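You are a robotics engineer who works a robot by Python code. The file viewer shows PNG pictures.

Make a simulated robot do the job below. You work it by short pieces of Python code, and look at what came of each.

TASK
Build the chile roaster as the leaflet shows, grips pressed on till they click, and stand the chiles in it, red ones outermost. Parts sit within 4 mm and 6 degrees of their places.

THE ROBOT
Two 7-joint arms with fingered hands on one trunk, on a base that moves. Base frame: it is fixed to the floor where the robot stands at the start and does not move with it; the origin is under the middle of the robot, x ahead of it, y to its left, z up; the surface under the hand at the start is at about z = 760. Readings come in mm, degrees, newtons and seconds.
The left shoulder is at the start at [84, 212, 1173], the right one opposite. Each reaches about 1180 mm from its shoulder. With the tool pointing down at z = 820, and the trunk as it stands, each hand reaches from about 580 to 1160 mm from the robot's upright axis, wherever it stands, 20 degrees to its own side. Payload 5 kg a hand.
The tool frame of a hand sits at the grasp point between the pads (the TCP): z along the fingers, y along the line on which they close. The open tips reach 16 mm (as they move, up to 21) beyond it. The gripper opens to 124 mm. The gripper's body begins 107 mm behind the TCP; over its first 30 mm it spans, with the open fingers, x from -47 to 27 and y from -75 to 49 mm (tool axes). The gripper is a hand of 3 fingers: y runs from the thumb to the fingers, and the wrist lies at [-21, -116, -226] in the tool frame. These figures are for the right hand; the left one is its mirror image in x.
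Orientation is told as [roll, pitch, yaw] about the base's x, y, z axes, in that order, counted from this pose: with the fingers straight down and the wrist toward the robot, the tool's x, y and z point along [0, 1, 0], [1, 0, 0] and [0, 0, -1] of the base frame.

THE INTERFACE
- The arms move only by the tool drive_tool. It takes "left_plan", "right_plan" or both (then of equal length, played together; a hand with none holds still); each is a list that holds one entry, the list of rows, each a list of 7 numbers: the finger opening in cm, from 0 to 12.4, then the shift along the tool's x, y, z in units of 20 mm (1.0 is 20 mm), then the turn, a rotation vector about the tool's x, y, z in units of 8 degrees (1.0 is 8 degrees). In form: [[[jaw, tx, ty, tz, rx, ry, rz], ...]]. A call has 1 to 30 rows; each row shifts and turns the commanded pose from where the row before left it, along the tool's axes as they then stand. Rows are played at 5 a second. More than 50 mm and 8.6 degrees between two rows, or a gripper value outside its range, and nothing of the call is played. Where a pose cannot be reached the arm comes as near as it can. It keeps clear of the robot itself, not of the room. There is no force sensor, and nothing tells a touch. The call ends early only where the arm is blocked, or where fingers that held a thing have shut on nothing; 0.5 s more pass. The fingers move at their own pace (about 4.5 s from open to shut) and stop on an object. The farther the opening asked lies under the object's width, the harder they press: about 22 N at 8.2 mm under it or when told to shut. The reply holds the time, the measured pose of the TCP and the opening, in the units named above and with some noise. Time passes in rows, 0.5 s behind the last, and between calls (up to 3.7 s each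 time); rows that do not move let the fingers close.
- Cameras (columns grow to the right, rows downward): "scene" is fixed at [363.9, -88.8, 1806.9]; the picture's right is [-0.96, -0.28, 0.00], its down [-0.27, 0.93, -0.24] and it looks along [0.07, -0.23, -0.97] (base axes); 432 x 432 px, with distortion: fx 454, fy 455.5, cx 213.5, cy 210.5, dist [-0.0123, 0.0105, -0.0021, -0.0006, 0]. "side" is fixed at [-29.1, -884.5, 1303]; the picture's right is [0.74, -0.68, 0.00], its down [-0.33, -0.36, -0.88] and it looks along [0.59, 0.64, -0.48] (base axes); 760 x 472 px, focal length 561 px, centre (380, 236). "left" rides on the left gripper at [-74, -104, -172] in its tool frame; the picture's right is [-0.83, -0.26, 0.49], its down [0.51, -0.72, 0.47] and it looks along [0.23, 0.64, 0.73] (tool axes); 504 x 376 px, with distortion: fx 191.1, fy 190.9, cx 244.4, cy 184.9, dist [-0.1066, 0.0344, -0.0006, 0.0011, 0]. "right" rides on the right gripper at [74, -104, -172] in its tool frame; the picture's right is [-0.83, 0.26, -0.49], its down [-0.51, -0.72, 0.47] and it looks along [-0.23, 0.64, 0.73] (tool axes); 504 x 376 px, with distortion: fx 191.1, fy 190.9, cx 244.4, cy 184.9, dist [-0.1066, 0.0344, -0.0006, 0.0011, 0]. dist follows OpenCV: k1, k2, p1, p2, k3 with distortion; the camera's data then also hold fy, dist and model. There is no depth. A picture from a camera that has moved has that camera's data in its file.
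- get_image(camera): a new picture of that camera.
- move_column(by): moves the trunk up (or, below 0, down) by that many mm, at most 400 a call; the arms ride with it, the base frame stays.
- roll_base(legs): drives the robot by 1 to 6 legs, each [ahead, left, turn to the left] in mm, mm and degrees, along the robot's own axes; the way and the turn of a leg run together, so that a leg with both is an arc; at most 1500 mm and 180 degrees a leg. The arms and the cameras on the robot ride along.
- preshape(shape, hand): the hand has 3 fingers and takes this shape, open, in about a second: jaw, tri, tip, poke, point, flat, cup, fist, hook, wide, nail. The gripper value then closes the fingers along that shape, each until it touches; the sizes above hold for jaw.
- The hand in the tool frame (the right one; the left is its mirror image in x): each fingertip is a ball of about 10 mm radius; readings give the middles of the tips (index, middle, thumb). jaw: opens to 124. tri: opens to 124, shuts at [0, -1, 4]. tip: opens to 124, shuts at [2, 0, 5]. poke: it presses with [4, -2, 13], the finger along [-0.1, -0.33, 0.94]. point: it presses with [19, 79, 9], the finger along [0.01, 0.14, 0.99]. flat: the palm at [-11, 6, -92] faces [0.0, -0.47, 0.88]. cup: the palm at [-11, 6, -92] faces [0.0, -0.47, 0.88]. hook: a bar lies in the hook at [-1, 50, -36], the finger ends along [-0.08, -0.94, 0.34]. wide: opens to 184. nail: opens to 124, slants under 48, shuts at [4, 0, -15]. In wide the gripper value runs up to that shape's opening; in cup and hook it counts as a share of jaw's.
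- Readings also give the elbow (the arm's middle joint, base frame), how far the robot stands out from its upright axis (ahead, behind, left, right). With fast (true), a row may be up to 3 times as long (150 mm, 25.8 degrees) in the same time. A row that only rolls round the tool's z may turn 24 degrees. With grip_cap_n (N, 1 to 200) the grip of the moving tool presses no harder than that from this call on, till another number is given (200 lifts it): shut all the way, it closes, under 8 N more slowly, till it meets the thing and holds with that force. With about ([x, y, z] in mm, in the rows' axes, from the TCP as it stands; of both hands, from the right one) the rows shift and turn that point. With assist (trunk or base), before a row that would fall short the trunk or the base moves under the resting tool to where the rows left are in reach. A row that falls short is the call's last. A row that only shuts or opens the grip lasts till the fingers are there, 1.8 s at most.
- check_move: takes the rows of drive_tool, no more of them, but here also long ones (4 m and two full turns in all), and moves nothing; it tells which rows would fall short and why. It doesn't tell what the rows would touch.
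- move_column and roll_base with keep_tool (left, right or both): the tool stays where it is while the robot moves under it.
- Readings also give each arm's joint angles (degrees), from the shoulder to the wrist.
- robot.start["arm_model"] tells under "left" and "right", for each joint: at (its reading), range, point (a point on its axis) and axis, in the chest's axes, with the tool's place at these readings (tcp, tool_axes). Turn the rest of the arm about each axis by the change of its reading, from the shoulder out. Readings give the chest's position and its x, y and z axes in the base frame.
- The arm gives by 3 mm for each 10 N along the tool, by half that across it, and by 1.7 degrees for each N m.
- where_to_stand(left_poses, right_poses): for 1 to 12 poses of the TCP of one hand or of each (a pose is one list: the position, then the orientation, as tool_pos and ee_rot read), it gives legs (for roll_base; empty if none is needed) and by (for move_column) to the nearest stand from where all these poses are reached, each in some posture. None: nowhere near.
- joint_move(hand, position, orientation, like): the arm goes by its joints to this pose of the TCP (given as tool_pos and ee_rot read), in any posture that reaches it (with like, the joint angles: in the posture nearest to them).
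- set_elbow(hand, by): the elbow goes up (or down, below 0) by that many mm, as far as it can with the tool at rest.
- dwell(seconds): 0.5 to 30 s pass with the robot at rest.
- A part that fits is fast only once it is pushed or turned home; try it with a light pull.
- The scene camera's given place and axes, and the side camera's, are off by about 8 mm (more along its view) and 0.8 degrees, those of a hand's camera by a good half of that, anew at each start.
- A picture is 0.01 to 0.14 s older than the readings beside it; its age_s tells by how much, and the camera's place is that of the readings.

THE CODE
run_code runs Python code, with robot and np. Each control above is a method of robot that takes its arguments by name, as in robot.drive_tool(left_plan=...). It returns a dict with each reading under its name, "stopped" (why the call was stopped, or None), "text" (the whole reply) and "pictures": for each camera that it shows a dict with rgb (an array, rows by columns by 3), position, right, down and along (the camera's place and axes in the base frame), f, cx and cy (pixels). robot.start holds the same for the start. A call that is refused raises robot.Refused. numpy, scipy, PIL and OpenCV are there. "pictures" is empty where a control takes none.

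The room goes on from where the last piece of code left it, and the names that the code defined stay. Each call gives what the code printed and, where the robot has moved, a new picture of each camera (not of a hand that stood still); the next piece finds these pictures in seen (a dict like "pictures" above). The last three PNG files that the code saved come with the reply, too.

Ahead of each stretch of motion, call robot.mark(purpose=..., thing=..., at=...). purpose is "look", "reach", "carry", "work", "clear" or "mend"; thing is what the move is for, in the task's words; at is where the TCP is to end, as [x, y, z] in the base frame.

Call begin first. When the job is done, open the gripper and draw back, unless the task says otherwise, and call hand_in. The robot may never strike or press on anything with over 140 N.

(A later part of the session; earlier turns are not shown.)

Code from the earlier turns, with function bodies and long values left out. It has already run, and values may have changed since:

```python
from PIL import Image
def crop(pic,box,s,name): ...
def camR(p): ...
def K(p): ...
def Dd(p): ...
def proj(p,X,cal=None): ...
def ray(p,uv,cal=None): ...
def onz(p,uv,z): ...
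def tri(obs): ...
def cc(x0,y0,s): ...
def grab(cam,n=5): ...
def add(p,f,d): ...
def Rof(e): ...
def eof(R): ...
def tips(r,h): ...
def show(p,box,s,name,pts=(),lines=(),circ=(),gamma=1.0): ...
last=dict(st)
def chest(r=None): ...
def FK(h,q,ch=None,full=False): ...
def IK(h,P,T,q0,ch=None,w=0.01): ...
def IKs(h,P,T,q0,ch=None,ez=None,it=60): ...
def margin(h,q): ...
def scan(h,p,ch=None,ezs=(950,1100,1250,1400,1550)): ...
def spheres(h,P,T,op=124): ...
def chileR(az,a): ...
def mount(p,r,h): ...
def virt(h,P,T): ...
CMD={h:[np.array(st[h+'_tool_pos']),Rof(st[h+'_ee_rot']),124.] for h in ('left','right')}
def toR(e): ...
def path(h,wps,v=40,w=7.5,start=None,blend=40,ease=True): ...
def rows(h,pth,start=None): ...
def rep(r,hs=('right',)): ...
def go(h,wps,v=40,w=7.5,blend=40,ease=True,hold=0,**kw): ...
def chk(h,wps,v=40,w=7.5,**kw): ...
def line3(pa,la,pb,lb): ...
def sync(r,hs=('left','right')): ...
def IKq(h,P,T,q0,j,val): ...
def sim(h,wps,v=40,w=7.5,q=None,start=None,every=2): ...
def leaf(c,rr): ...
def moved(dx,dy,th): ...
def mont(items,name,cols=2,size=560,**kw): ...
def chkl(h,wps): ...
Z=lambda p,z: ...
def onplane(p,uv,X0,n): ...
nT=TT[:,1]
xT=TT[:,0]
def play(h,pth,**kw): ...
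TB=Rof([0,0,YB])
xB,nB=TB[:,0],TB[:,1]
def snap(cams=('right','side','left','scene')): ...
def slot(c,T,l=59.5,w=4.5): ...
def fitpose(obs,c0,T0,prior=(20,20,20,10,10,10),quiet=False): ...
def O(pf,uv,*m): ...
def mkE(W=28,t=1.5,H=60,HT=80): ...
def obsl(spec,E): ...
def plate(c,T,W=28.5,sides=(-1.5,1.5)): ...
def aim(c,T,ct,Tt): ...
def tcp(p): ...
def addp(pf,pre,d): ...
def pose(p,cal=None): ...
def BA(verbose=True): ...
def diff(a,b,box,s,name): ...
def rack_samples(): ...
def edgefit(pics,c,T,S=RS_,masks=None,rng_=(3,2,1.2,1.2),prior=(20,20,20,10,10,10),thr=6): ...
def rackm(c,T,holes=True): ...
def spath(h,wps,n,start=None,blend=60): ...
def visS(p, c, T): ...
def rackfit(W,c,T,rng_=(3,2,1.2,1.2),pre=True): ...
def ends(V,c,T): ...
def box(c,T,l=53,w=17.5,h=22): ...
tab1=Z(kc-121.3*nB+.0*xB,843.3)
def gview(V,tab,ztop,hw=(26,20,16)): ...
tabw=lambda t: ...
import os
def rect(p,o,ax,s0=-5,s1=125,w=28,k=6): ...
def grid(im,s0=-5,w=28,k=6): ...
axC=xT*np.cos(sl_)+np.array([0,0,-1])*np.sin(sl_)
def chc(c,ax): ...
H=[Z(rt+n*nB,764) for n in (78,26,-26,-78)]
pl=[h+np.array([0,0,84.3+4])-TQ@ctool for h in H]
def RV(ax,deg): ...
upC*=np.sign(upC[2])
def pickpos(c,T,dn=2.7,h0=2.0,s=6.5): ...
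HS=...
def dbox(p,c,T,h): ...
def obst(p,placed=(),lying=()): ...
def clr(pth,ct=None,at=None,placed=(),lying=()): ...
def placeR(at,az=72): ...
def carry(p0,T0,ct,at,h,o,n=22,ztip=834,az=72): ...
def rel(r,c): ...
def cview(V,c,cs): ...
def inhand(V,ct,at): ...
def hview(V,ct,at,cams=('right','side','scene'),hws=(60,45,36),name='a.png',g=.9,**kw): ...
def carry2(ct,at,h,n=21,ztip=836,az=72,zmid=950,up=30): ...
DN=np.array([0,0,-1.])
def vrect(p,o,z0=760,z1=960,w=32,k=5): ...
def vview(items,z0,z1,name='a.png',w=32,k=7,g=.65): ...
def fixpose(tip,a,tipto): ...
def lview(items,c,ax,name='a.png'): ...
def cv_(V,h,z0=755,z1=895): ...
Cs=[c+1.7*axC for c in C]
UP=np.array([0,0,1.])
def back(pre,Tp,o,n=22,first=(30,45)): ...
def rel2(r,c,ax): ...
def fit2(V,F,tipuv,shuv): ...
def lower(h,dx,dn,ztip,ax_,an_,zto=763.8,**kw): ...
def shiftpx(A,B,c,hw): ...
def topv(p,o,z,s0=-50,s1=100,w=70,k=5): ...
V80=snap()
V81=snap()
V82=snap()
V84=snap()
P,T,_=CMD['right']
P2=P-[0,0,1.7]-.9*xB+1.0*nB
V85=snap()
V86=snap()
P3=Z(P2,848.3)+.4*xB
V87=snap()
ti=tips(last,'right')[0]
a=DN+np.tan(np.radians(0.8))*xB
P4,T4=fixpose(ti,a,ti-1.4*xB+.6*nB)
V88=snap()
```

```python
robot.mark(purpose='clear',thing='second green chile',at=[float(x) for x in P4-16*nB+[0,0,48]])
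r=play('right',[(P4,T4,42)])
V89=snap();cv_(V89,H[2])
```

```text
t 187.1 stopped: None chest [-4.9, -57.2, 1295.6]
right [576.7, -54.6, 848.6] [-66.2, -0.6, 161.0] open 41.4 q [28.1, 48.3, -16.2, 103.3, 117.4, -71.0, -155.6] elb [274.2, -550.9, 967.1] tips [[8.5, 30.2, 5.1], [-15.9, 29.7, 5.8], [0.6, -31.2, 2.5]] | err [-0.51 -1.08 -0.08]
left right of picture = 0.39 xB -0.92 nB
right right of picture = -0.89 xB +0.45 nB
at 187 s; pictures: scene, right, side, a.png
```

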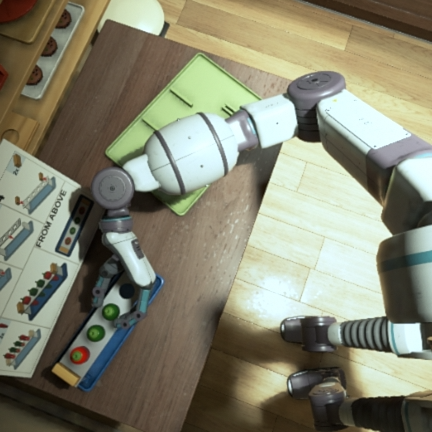

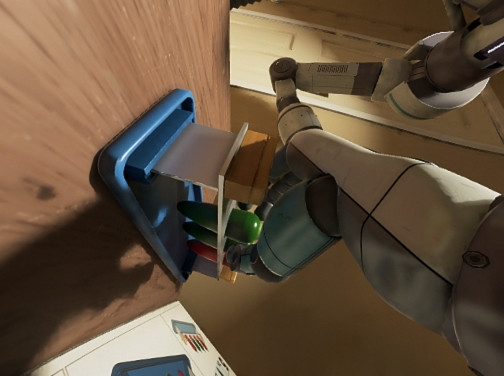

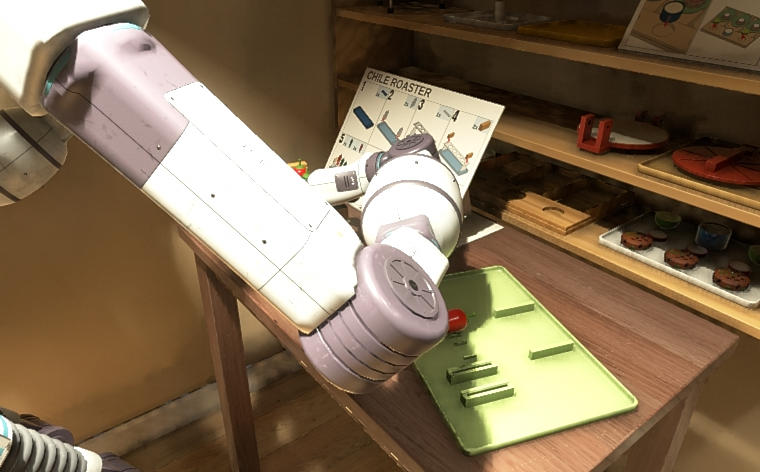

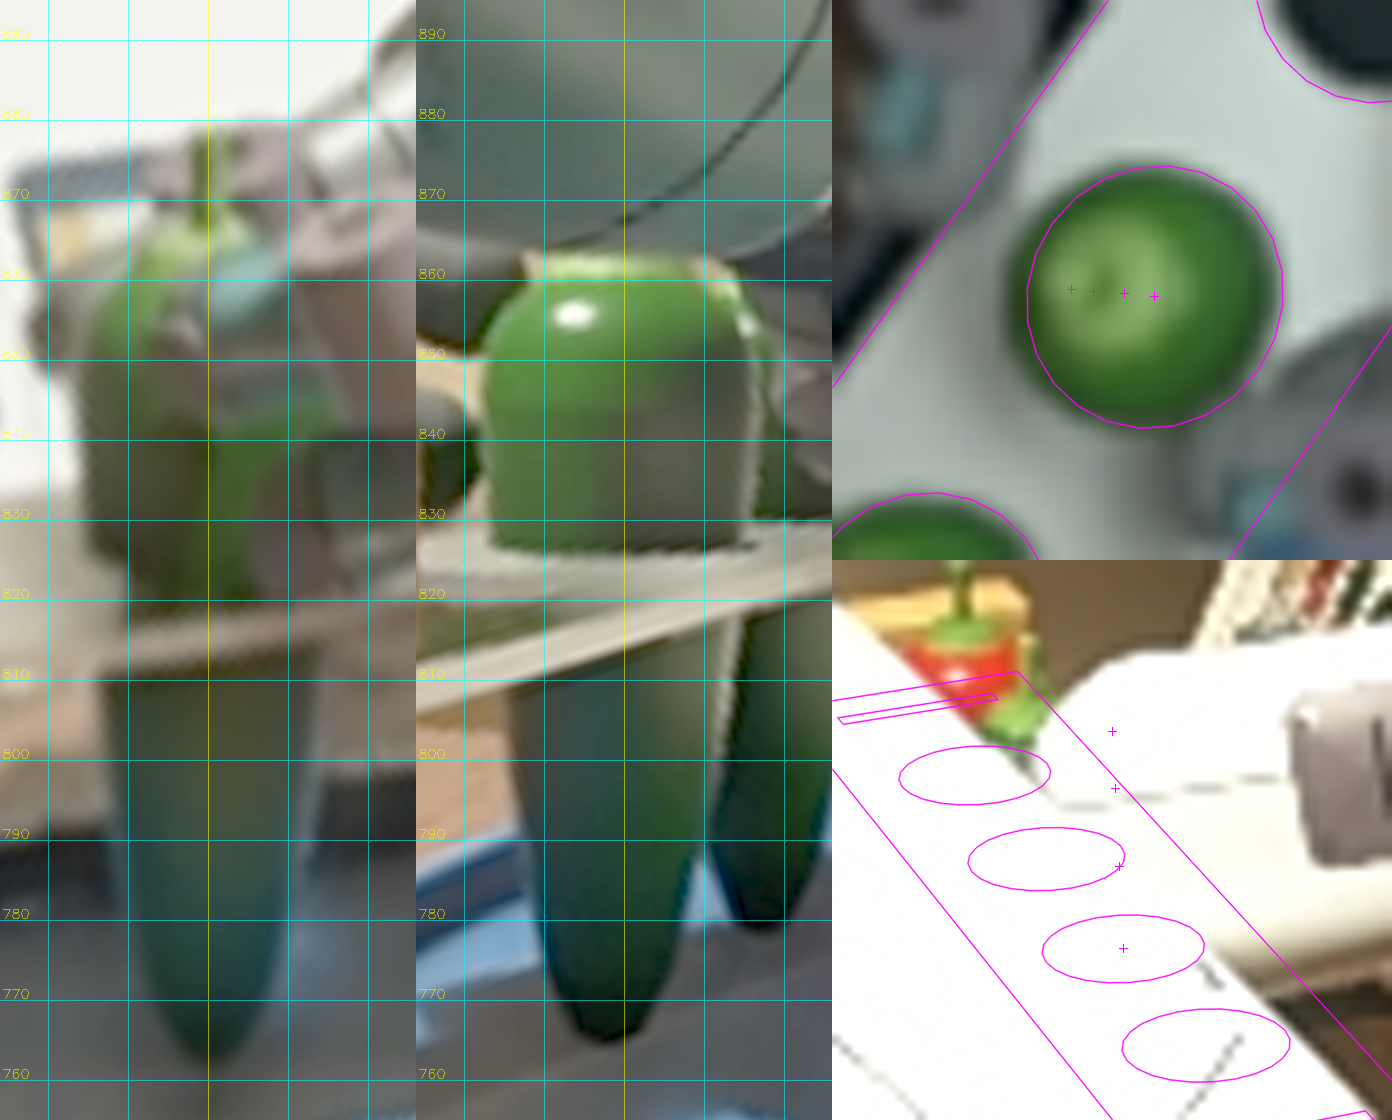

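```python
V=V85;c=Z(H[2]-40*nB,855)
L=box(Z(tab1+52*nB,849),TB,54,18)+box(Z(tab1,849),TB,54,18)
mont([(V['right'],c,75,.6),(V['left'],c,55,.6),(V['scene'],c,40,.7)],'a.png',3,640,lines=L)
c3=Z(Cs[2]+8.0*xT-1.5*nT,780.5)
TP3=RV(-axC,2)@chileR(-24.3,109);pk3=pickpos(c3,TP3,dn=-0.5,h0=2.6,s=1.2)
tp=pk3+np.array([[8.5,30,4.7],[-15.5,30,4.7],[0,-31,3.2]])@TP3.T
print(np.c_[(tp-c3)@axC,(tp-c3)@nT,(tp-c3)@upC,tp[:,2]])
pre3=pk3+[0,0,28]
pth=back(pre3,TP3,42,n=23,first=(14,50))
pth=[(p,t,48 if i<8 else 42) for i,(p,t,o) in enumerate(pth)]
clr(pth,placed=H[:3],lying=[c3])
tx=robot.check_move(right_plan=rows('right',pth))['text'];print(tx)
```

```text
[[  9.54  29.41   5.79 785.48]
 [-12.42  29.74  -3.88 777.67]
 [  1.16 -31.48   1.61 782.01]]
 0 [577. -55. 854.] hand 1 chile#0
 1 [575. -59. 870.] hand 5 chile#0  step 16 1.5
 2 [573. -67. 890.] hand 19 chile#0  step 22 2.9
 3 [571. -83. 899.] hand 29 chile#0  step 18 5.4
 4 [ 569. -102.  899.] hand 40 chile#1  step 19 6.8
 5 [ 567. -120.  899.] hand 35 grip#2  step 18 6.4
 6 [ 565. -139.  899.] hand 33 grip#2  step 18 6.4
 7 [ 563. -157.  899.] hand 35 grip#2  step 18 6.4
 8 [ 561. -176.  899.] hand 41 grip#0  step 19 6.8
 9 [ 559. -194.  900.] hand 47 grip#0  step 18 6.4
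10 [ 557. -213.  900.] hand 56 grip#0  step 18 6.4
11 [ 555. -231.  900.] hand 66 grip#1  step 18 6.4
12 [ 553. -249.  900.] hand 77 grip#1  step 18 6.4
13 [ 551. -271.  897.] hand 91 grip#1  step 22 6.4
14 [ 549. -300.  889.] hand 104 table#2  step 30 6.8
15 [ 547. -328.  880.] hand 96 table#2  step 30 6.4
16 [ 545. -356.  871.] hand 84 chile#5  step 30 6.4
17 [ 543. -385.  862.] hand 63 chile#2  step 30 6.4
18 [ 541. -415.  853.] hand 43 chile#2  step 32 6.8
19 [ 539. -443.  844.] hand 33 chile#2  step 30 6.4
20 [ 536. -458.  832.] hand 27 chile#2  step 20 3.7
21 [ 532. -461.  820.] hand 18 chile#1  step 13 1.0
22 [ 530. -460.  814.] hand 13 chile#1  step 6 0.0
every row is in reach
right fingertips at the last pose, as now bent (base frame): [[534.0, -427.0, 814.0], [556.0, -437.0, 806.0], [518.0, -487.0, 810.0]]
at 187 s; pictures: scene, side, a.png
```

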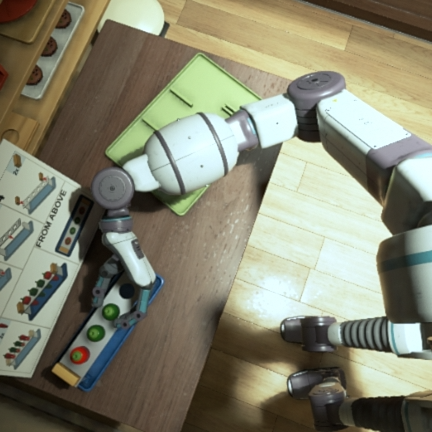

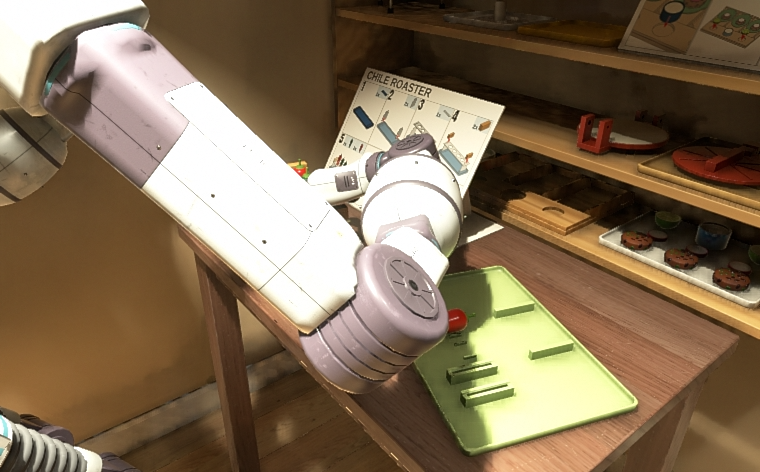

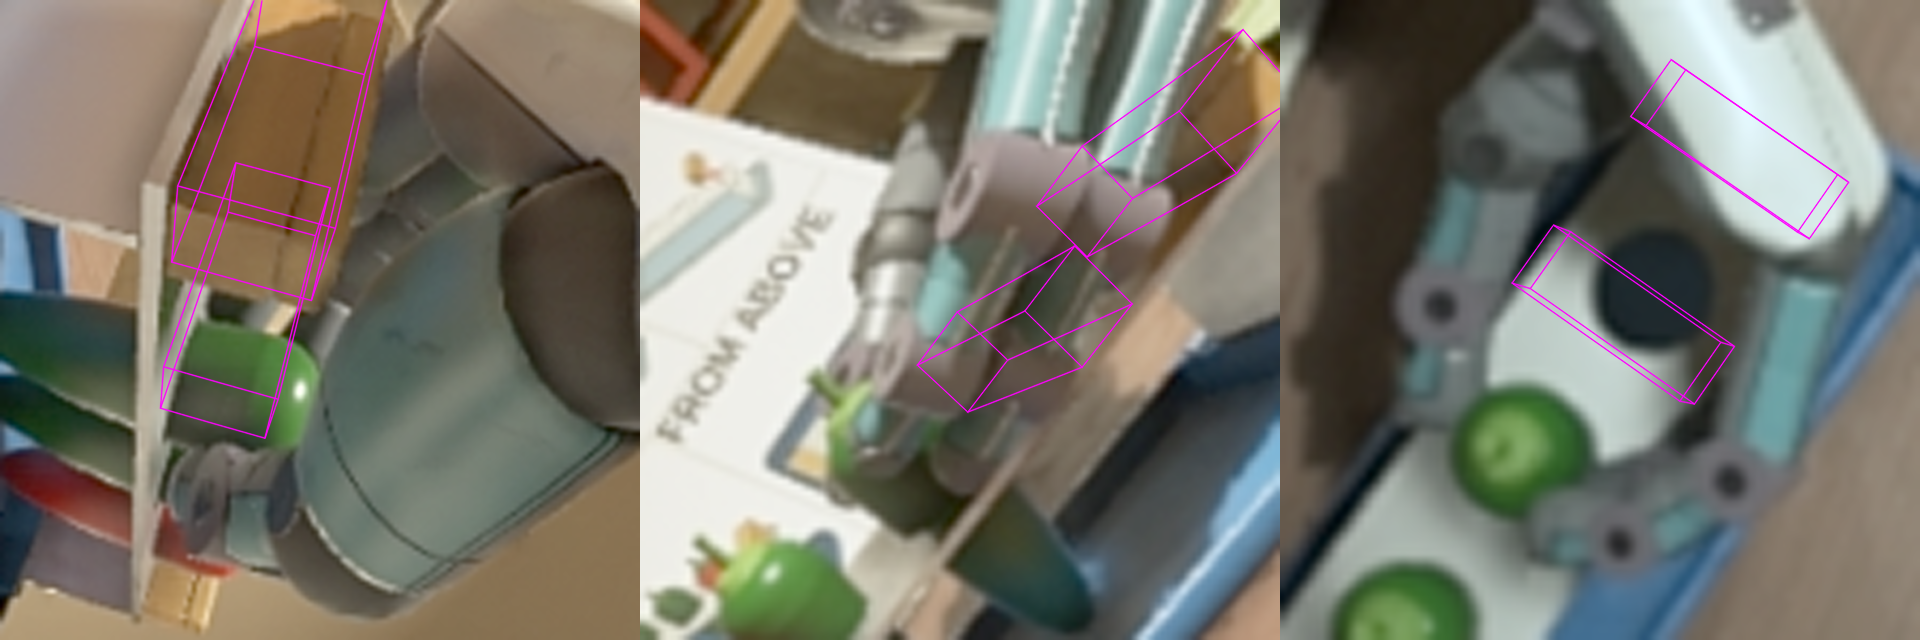

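```python
robot.mark(purpose='reach',thing='second red chile',at=[float(x) for x in pk3])
r=play('right',pth)
V90=snap();rel2(r,c3,axC)
lview([V90['right'],V90['side'],V90['scene']],c3,axC)
vview([(V90[c],h) for h in H[:3] for c in ('left','side')],750,900,name='b.png',k=5,w=26)
```

```text
t 192.1 stopped: None chest [-3.8, -58.3, 1292.4]
right [531.6, -460.2, 815.5] [19.0, -2.2, 66.0] open 42.9 q [-35.4, 73.4, 34.3, 98.3, 124.8, -59.1, -63.2] elb [178.7, -712.0, 1200.6] tips [[8.8, 30.1, 4.7], [-15.8, 31.5, 4.7], [0.4, -31.5, 2.7]] | err [ 1.1  -0.66  1.39]
[[  6.15  29.33  35.22 815.08]
 [-16.36  31.16  25.35 807.13]
 [ -2.47 -32.15  31.27 811.87]]
right down in picture = -0.90 nT -0.44 up
side down in picture = -0.66 nT -0.75 up
scene down in picture = -0.97 nT +0.25 up
left right of picture = 0.13 xB -0.99 nB
side right of picture = -0.96 xB -0.28 nB
left right of picture = 0.27 xB -0.96 nB
side right of picture = -0.96 xB -0.29 nB
left right of picture = 0.39 xB -0.92 nB
side right of picture = -0.95 xB -0.31 nB
at 192 s; pictures: scene, right, side, a.png, b.png
```

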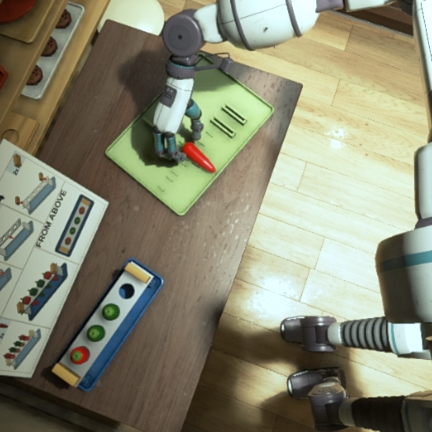

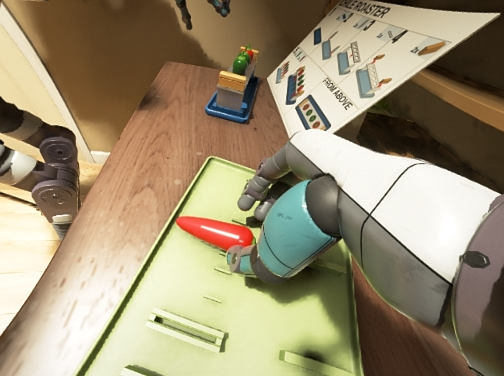

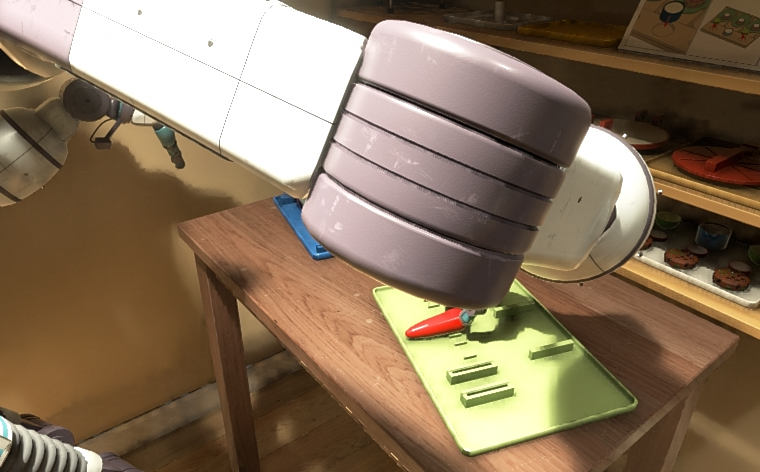

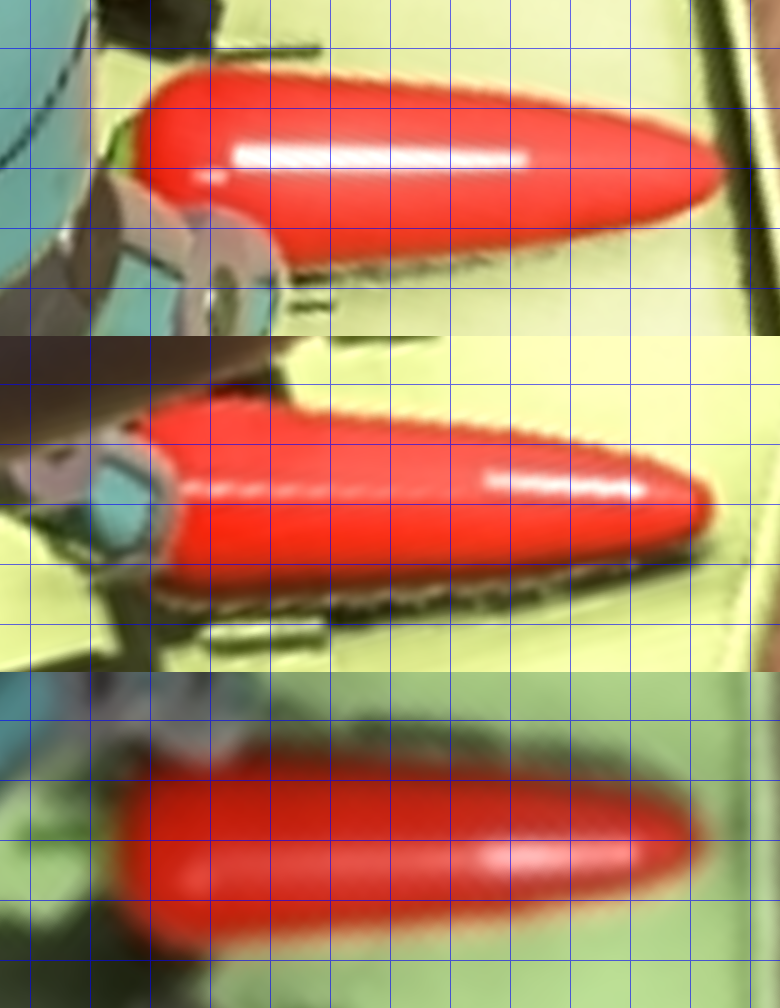

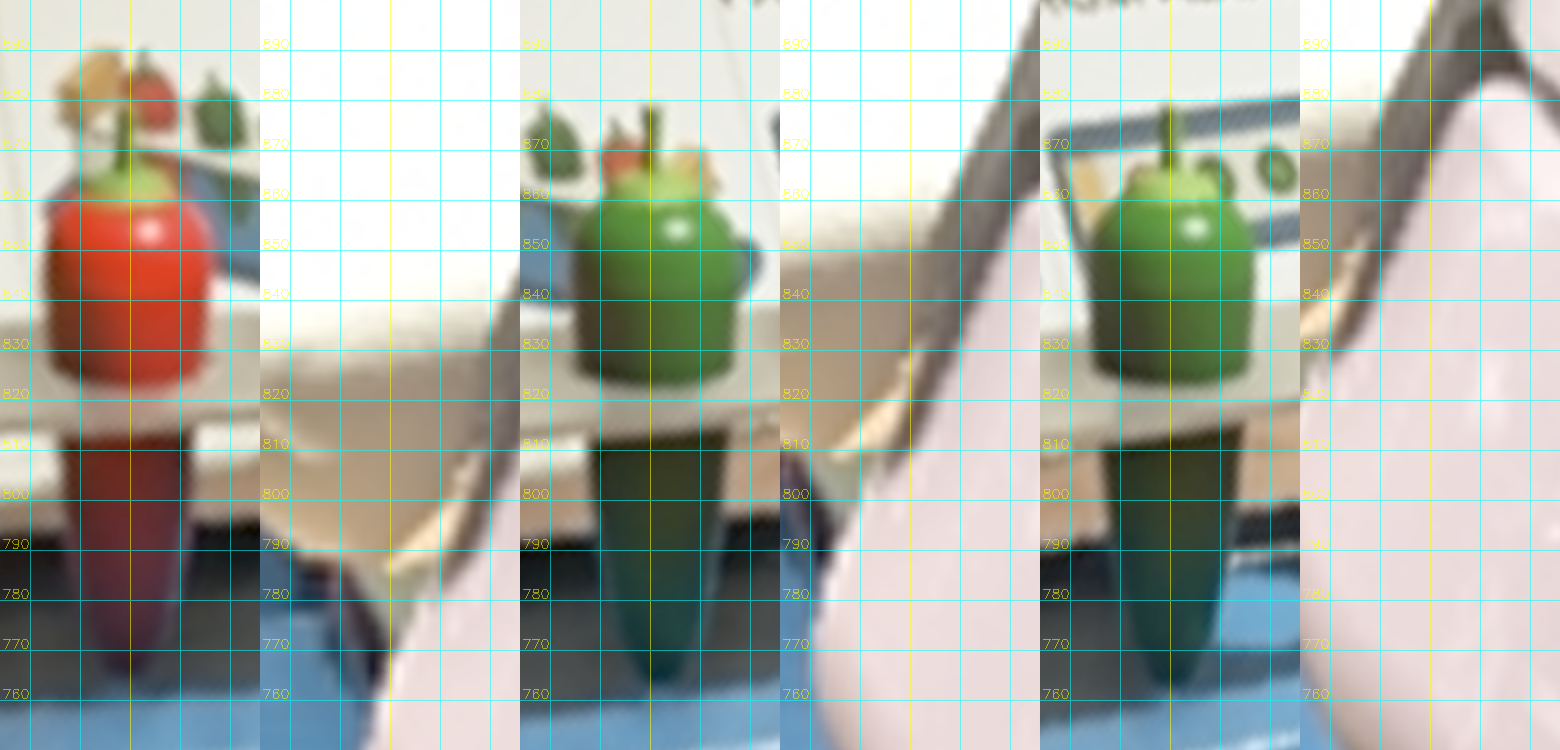

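```python
c3=c3+2*xT
pk3c=pk3+2.7*xT-[0,0,.8]
r=play('right',[(pk3c+[0,0,dz],TP3,40) for dz in (21,11,4,0)])
V91=snap();rel2(r,c3,axC)
Image.fromarray(np.hstack([show(V['right'],(165,180,285,280),5,None) for V in (V80,V81,V91)])).save('b.png')
```

```text
t 193.4 stopped: None chest [-3.9, -58.2, 1292.4]
right [528.3, -459.2, 785.9] [19.0, -2.2, 66.0] open 40.6 q [-32.6, 74.4, 28.0, 96.5, 126.4, -56.5, -66.3] elb [185.8, -710.3, 1195.8] tips [[8.9, 29.8, 5.5], [-16.1, 28.7, 5.7], [0.1, -31.5, 3.1]] | err [ 0.26 -0.77  0.59]
[[ 10.45  28.61   5.14 784.74]
 [-12.34  27.95  -5.17 776.38]
 [  1.31 -32.57   1.41 781.79]]
at 193 s; pictures: scene, right, side, b.png
```

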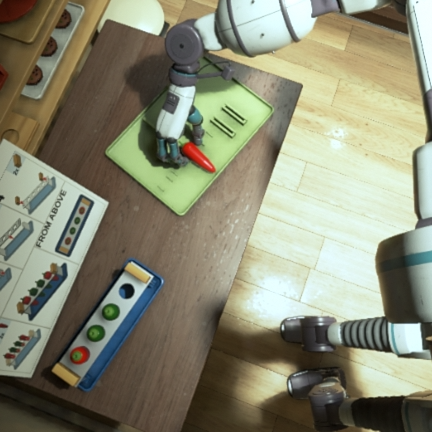

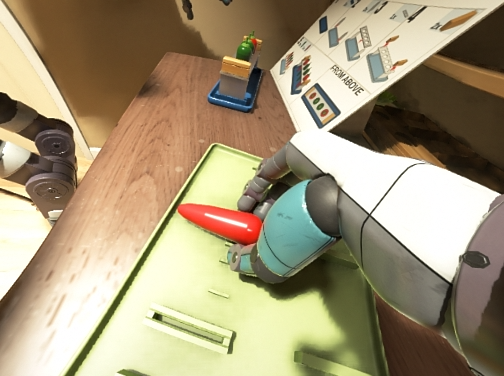

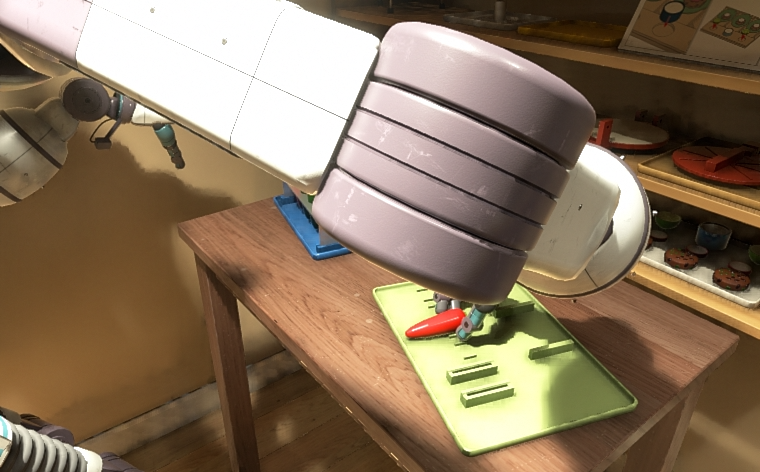

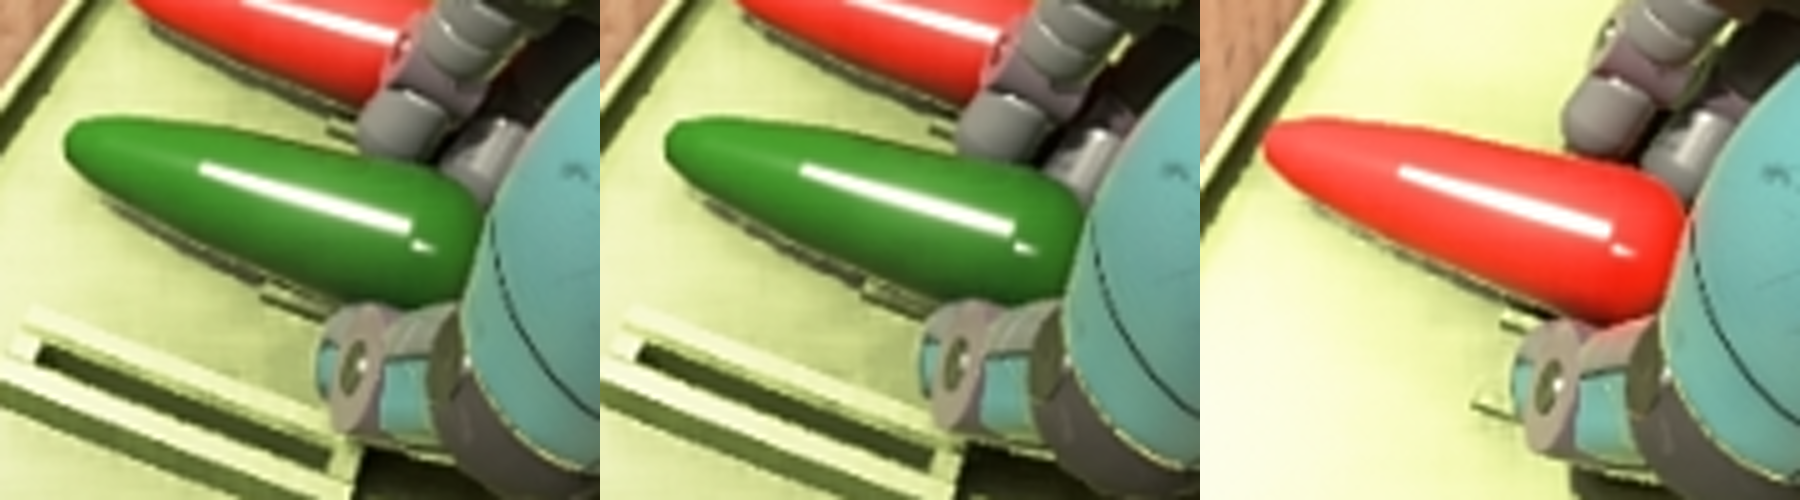

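```python
pk3d=pk3c-1.5*xT+.5*nT+[0,0,.3]
r=play('right',[(pk3d,TP3,37),(pk3d,TP3,0)],grip_cap_n=7);rel2(r,c3,axC)
p=np.array(r['right_tool_pos']);T=Rof(r['right_ee_rot']);ct3=T.T@(c3-.5*nT+[0,0,1]-p);at3=T.T@(axC-.03*UP-.04*nT);print(ct3,at3)
V92=snap()
robot.mark(purpose='carry',thing='second red chile to the near outer hole',at=[float(x) for x in pl[3]])
r=play('right',[(pk3d+[0,0,dz],TP3,0) for dz in (7,17,31,42)])
V93=snap();F=hview(V93,ct3,at3)
Image.fromarray(np.hstack([show(V['right'],(165,180,285,280),5,None) for V in (V92,V93,V82)])).save('b.png')
```

```text
t 194.6 stopped: None chest [-4.6, -58.5, 1294.2]
right [529.9, -459.0, 785.9] [19.0, -2.2, 66.0] open 33.0 q [-32.9, 75.1, 27.4, 96.2, 127.3, -55.9, -66.8] elb [190.5, -709.1, 1198.1] tips [[9.5, 25.5, 4.7], [-15.2, 24.7, 4.9], [-0.4, -25.4, 2.6]] | err [ 0.29 -0.41  0.29]
[[  9.3   25.12   5.83 785.53]
 [-13.22  24.76  -4.35 777.27]
 [ -0.71 -25.65   1.79 782.34]]
[-0.58 -0.3   4.44] [ 0.91 -0.04  0.43]
t 195.8 stopped: None chest [-4.5, -58.3, 1294.2]
right [531.5, -459.0, 827.2] [19.0, -2.2, 66.0] open 32.1 q [-35.3, 72.2, 36.2, 99.3, 123.1, -60.7, -61.3] elb [166.4, -711.1, 1195.1] tips [[7.8, 24.9, 4.7], [-15.8, 24.4, 5.6], [-0.4, -25.4, 2.6]] | err [ 1.89 -0.41 -0.41]
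at 196 s; pictures: scene, right, side, a.png, b.png
```

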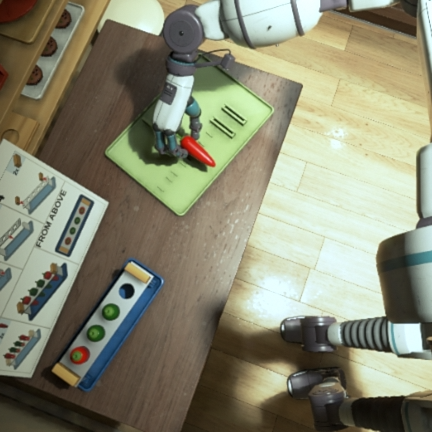

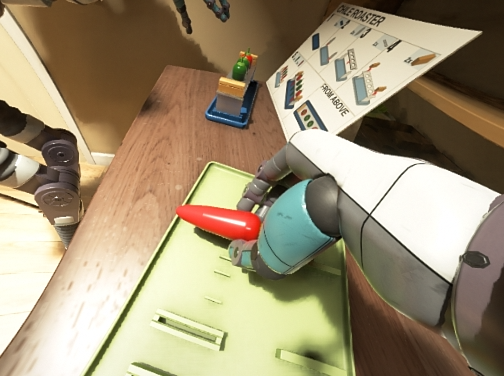

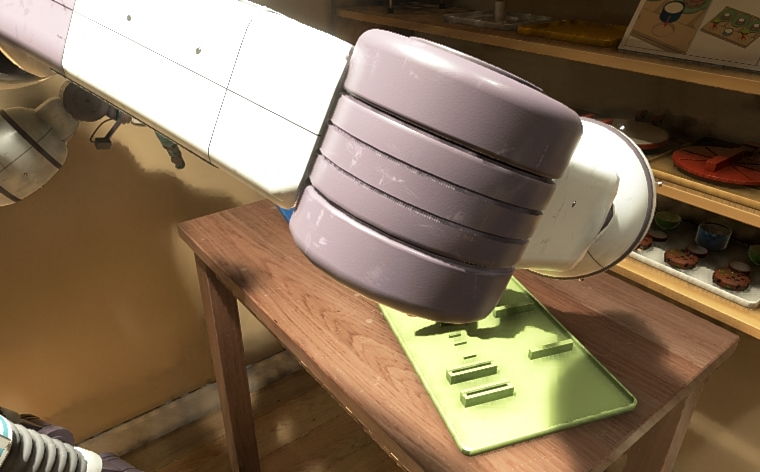

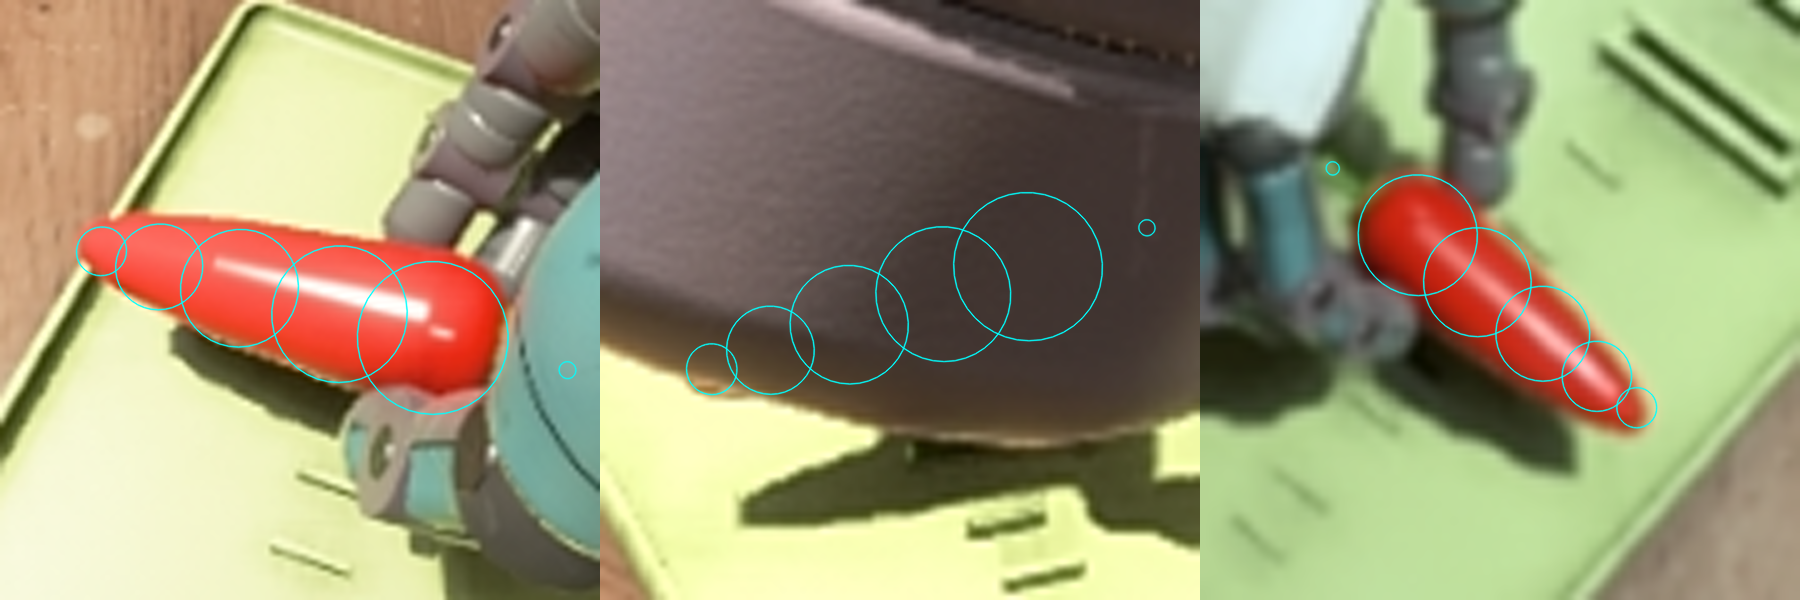

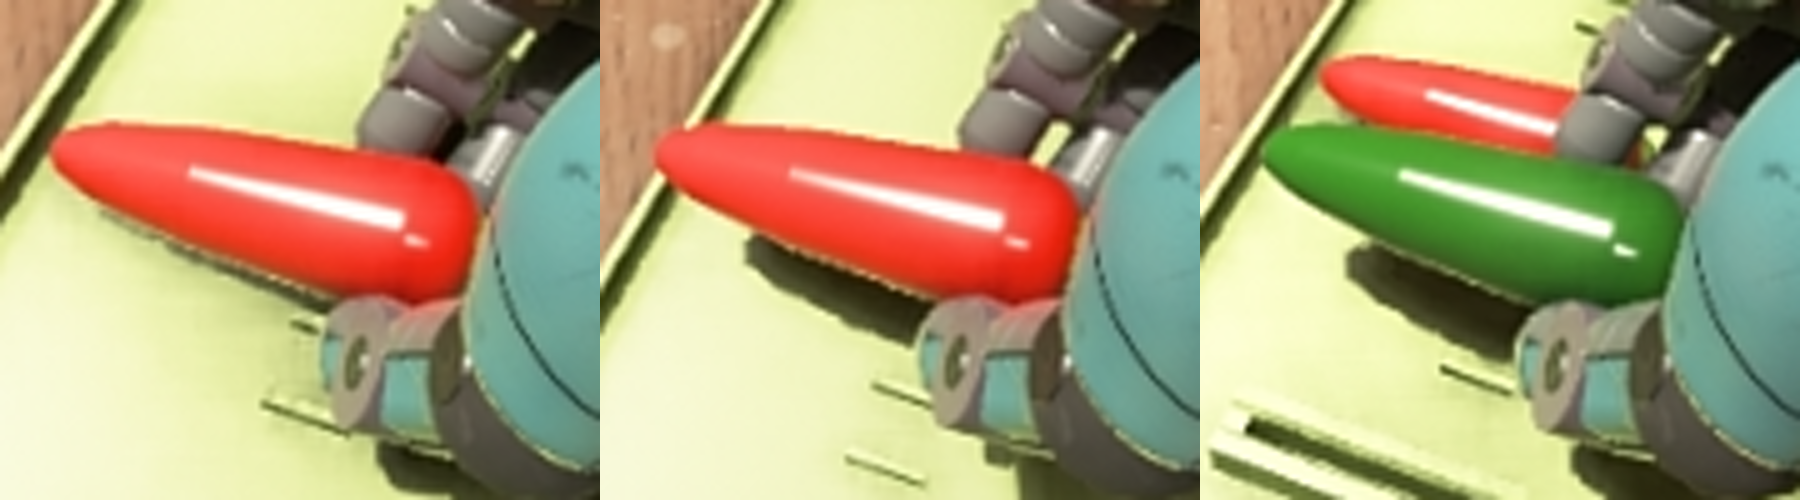

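```python
ct3=np.array([-1.2,1.8,3.8]);at3=np.array([.907,-.045,.42]);at3/=np.linalg.norm(at3)
pth=carry2(ct3,at3,H[3],n=22,ztip=833.5,zmid=958,up=42,az=75)
clr(pth,ct3,at3,placed=H[:3])
tx=robot.check_move(right_plan=rows('right',pth+[(pth[-1][0]-[0,0,70],pth[-1][1],0)]))['text'];print(tx)
tx2=robot.check_move(right_plan=rows('right',pth))['text'];print(tx2)
m=min(v-rr for p,t,o in pth[2:-2] for c,rr in chc(p+t@ct3,t@at3) for v in obst(c,H[:3]).values());print(m)
if tx.startswith('every') and tx2.startswith('every') and m>15:
    r=play('right',pth)
    V94=snap();cv_(V94,H[3],815,955)
```

```text
0 [ 530. -455.  829.] hand 48 table#1  chile 43 table
 1 [ 531. -447.  833.] hand 53 table#1  chile 46 table  step 9 3.2
 2 [ 532. -432.  840.] hand 61 table#2  chile 51 table  step 16 5.6
 3 [ 534. -415.  849.] hand 68 table#2  chile 55 table  step 20 6.8
 4 [ 535. -397.  858.] hand 75 table#2  chile 59 table  step 20 6.8
 5 [ 537. -379.  867.] hand 83 table#2  chile 62 table  step 20 6.8
 6 [ 539. -361.  875.] hand 90 table#2  chile 66 table  step 20 6.8
 7 [ 540. -344.  884.] hand 98 table#2  chile 69 table  step 19 6.4
 8 [ 542. -327.  892.] hand 106 table#2  chile 73 table  step 20 6.8
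 9 [ 543. -309.  901.] hand 115 table#2  chile 77 table  step 20 6.8
10 [ 545. -291.  910.] hand 120 grip#1  chile 81 table  step 20 6.8
11 [ 547. -273.  919.] hand 113 grip#1  chile 86 table  step 20 6.8
12 [ 548. -255.  927.] hand 109 grip#0  chile 91 table  step 20 6.8
13 [ 550. -237.  936.] hand 103 grip#0  chile 87 grip  step 20 6.8
14 [ 551. -221.  944.] hand 100 grip#0  chile 73 grip  step 19 6.4
15 [ 553. -203.  953.] hand 99 grip#0  chile 58 grip  step 20 6.8
16 [ 555. -179.  958.] hand 97 grip#0  chile 39 grip  step 24 6.8
17 [ 557. -150.  959.] hand 94 grip#0  chile 27 grip  step 30 6.8
18 [ 559. -122.  956.] hand 90 grip#0  chile 27 grip  step 28 6.0
19 [ 561. -109.  939.] hand 73 chile#0  chile 27 grip  step 21 2.1
20 [ 562. -106.  924.] hand 62 chile#0  chile 15 rack  step 16 0.0
21 [ 562. -104.  918.] hand 58 chile#0  chile 10 rack  step 6 0.0
every row is in reach
right fingertips at the last pose, as now bent (base frame): [[538.0, -96.0, 841.0], [543.0, -87.0, 863.0], [587.0, -108.0, 847.0]]
every row is in reach
right fingertips at the last pose, as now bent (base frame): [[538.0, -96.0, 911.0], [542.0, -87.0, 933.0], [587.0, -108.0, 917.0]]
26.525791408504865
t 200.7 stopped: None chest [-4.5, -58.4, 1294.3]
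right [560.0, -103.5, 919.9] [-65.4, -2.6, 164.0] open 32.1 q [25.0, 54.0, -8.6, 108.1, 124.2, -76.5, -151.5] elb [269.0, -589.7, 1002.2] tips [[7.8, 24.9, 4.7], [-15.8, 24.4, 5.6], [-0.4, -25.4, 2.6]] | err [-2.12  0.77  1.67]
left right of picture = 0.50 xB -0.87 nB
right right of picture = -0.86 xB +0.50 nB
at 201 s; pictures: scene, right, side, a.png
```

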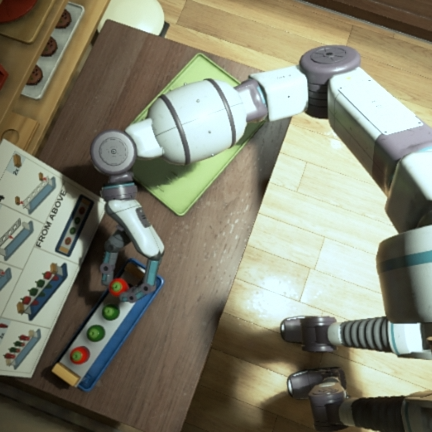

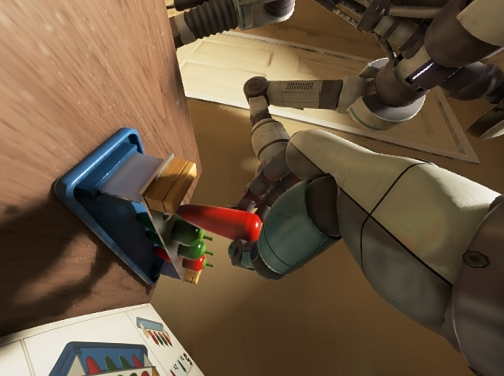

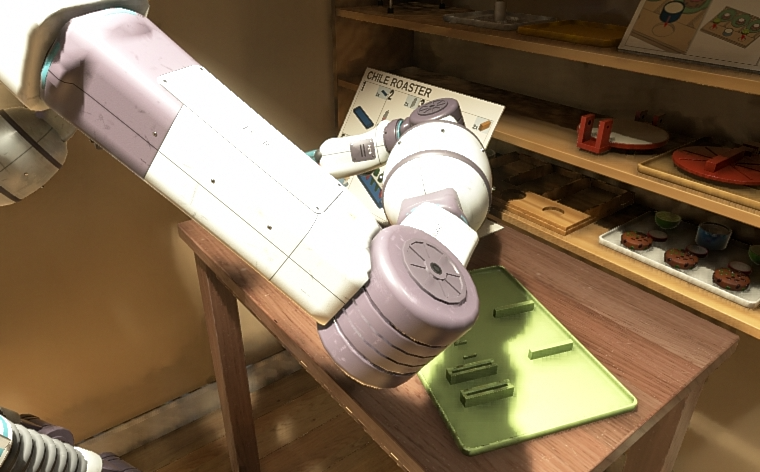

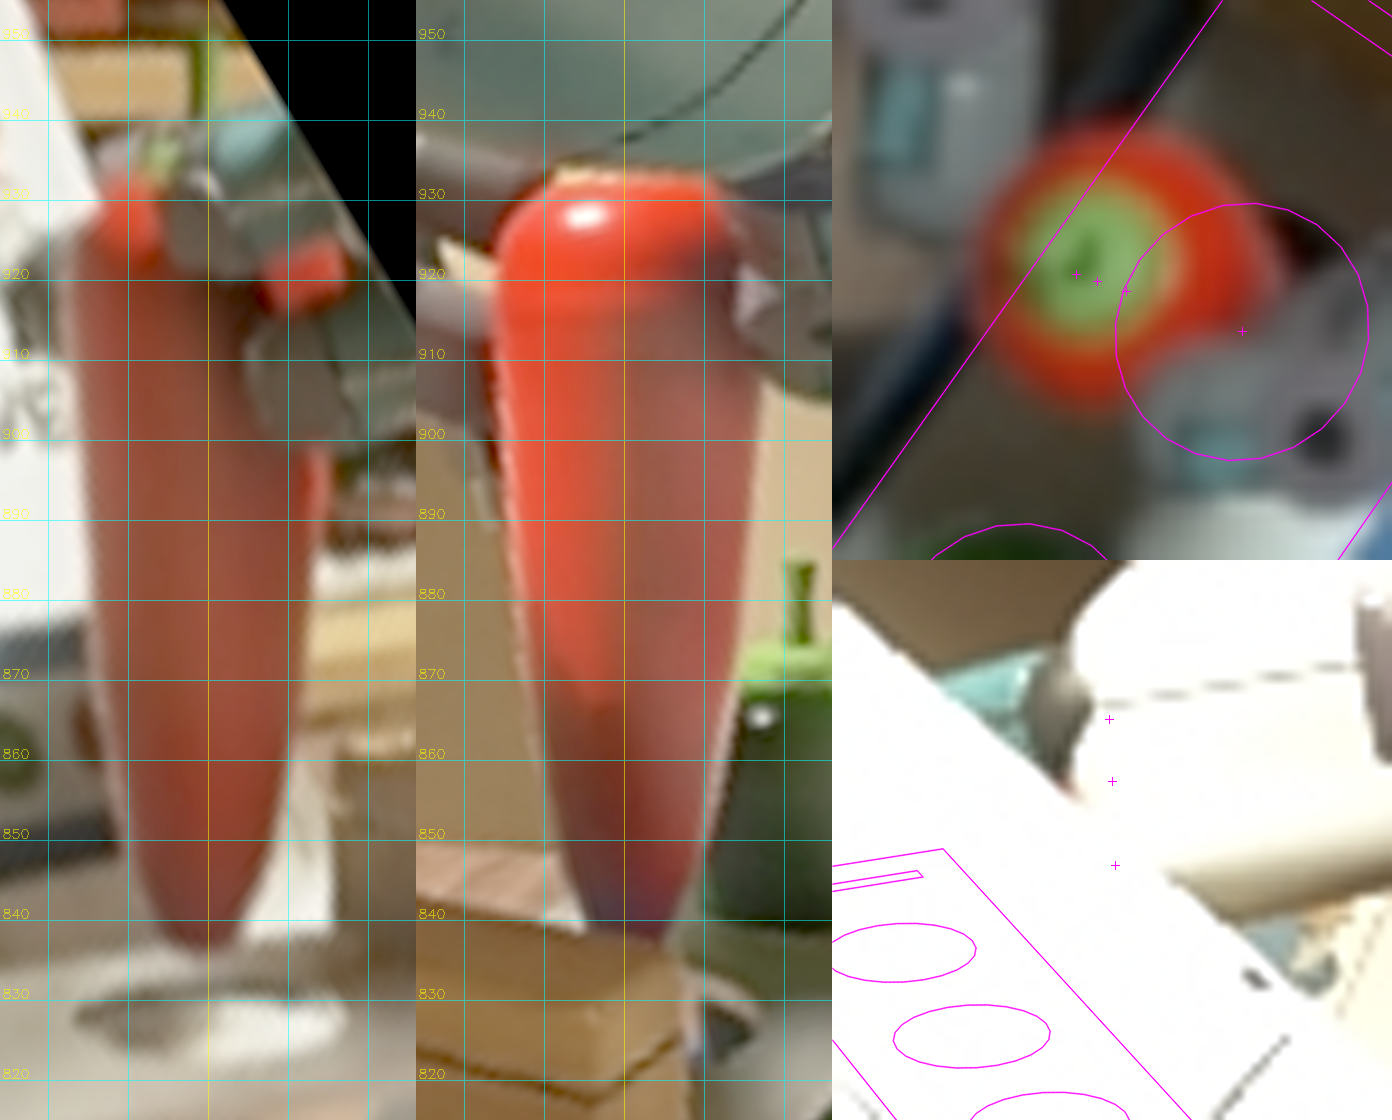

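```python
pth=lower(H[3],-.6,1.0,834.3,0,.5,zto=766.5,placed=H[:3])
p,t,_=pth[-1];print([(j,k,round(v-rr)) for j,(c,rr) in enumerate(HS) for k,v in obst(p+t@np.array(c),H[:3]).items() if v-rr<25])
r=play('right',pth)
V95=snap();cv_(V95,H[3])
c=Z(H[3]-30*nB,850)
mont([(V95['right'],c,60,.6),(V95['left'],c,50,.6),(V95['scene'],c,32,.7)],'b.png',3,560);
```

```text
0 [ 561. -104.  911.] hand 52 grip#3
 1 [ 561. -104.  898.] hand 39 grip#3  step 14 0.0
 2 [ 561. -104.  883.] hand 24 grip#3  step 15 0.0
 3 [ 561. -104.  869.] hand 12 grip#3  step 14 0.0
 4 [ 561. -104.  859.] hand 4 grip#3  step 11 0.0
 5 [ 561. -104.  852.] hand 2 grip#3  step 6 0.0
 6 [ 561. -104.  850.] hand 1 grip#3  step 2 0.0
[(0, 'rack', 7), (0, 'grip', 21), (2, 'rack', 13), (2, 'grip', 25), (3, 'rack', 15), (3, 'grip', 1), (4, 'grip', 22), (5, 'rack', 20), (5, 'grip', 10), (6, 'grip', 12), (7, 'grip', 22)]
t 202.5 stopped: None chest [-4.5, -58.4, 1294.1]
right [560.8, -105.7, 851.9] [-65.0, -2.4, 164.0] open 31.6 q [23.9, 50.8, -11.4, 103.0, 120.9, -77.1, -157.4] elb [258.7, -573.7, 976.6] tips [[7.8, 24.9, 4.7], [-15.6, 22.7, 4.8], [-0.5, -25.1, 2.9]] | err [-0.67 -1.36  1.43]
left right of picture = 0.50 xB -0.87 nB
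right right of picture = -0.87 xB +0.50 nB
at 203 s; pictures: scene, right, side, a.png, b.png
```

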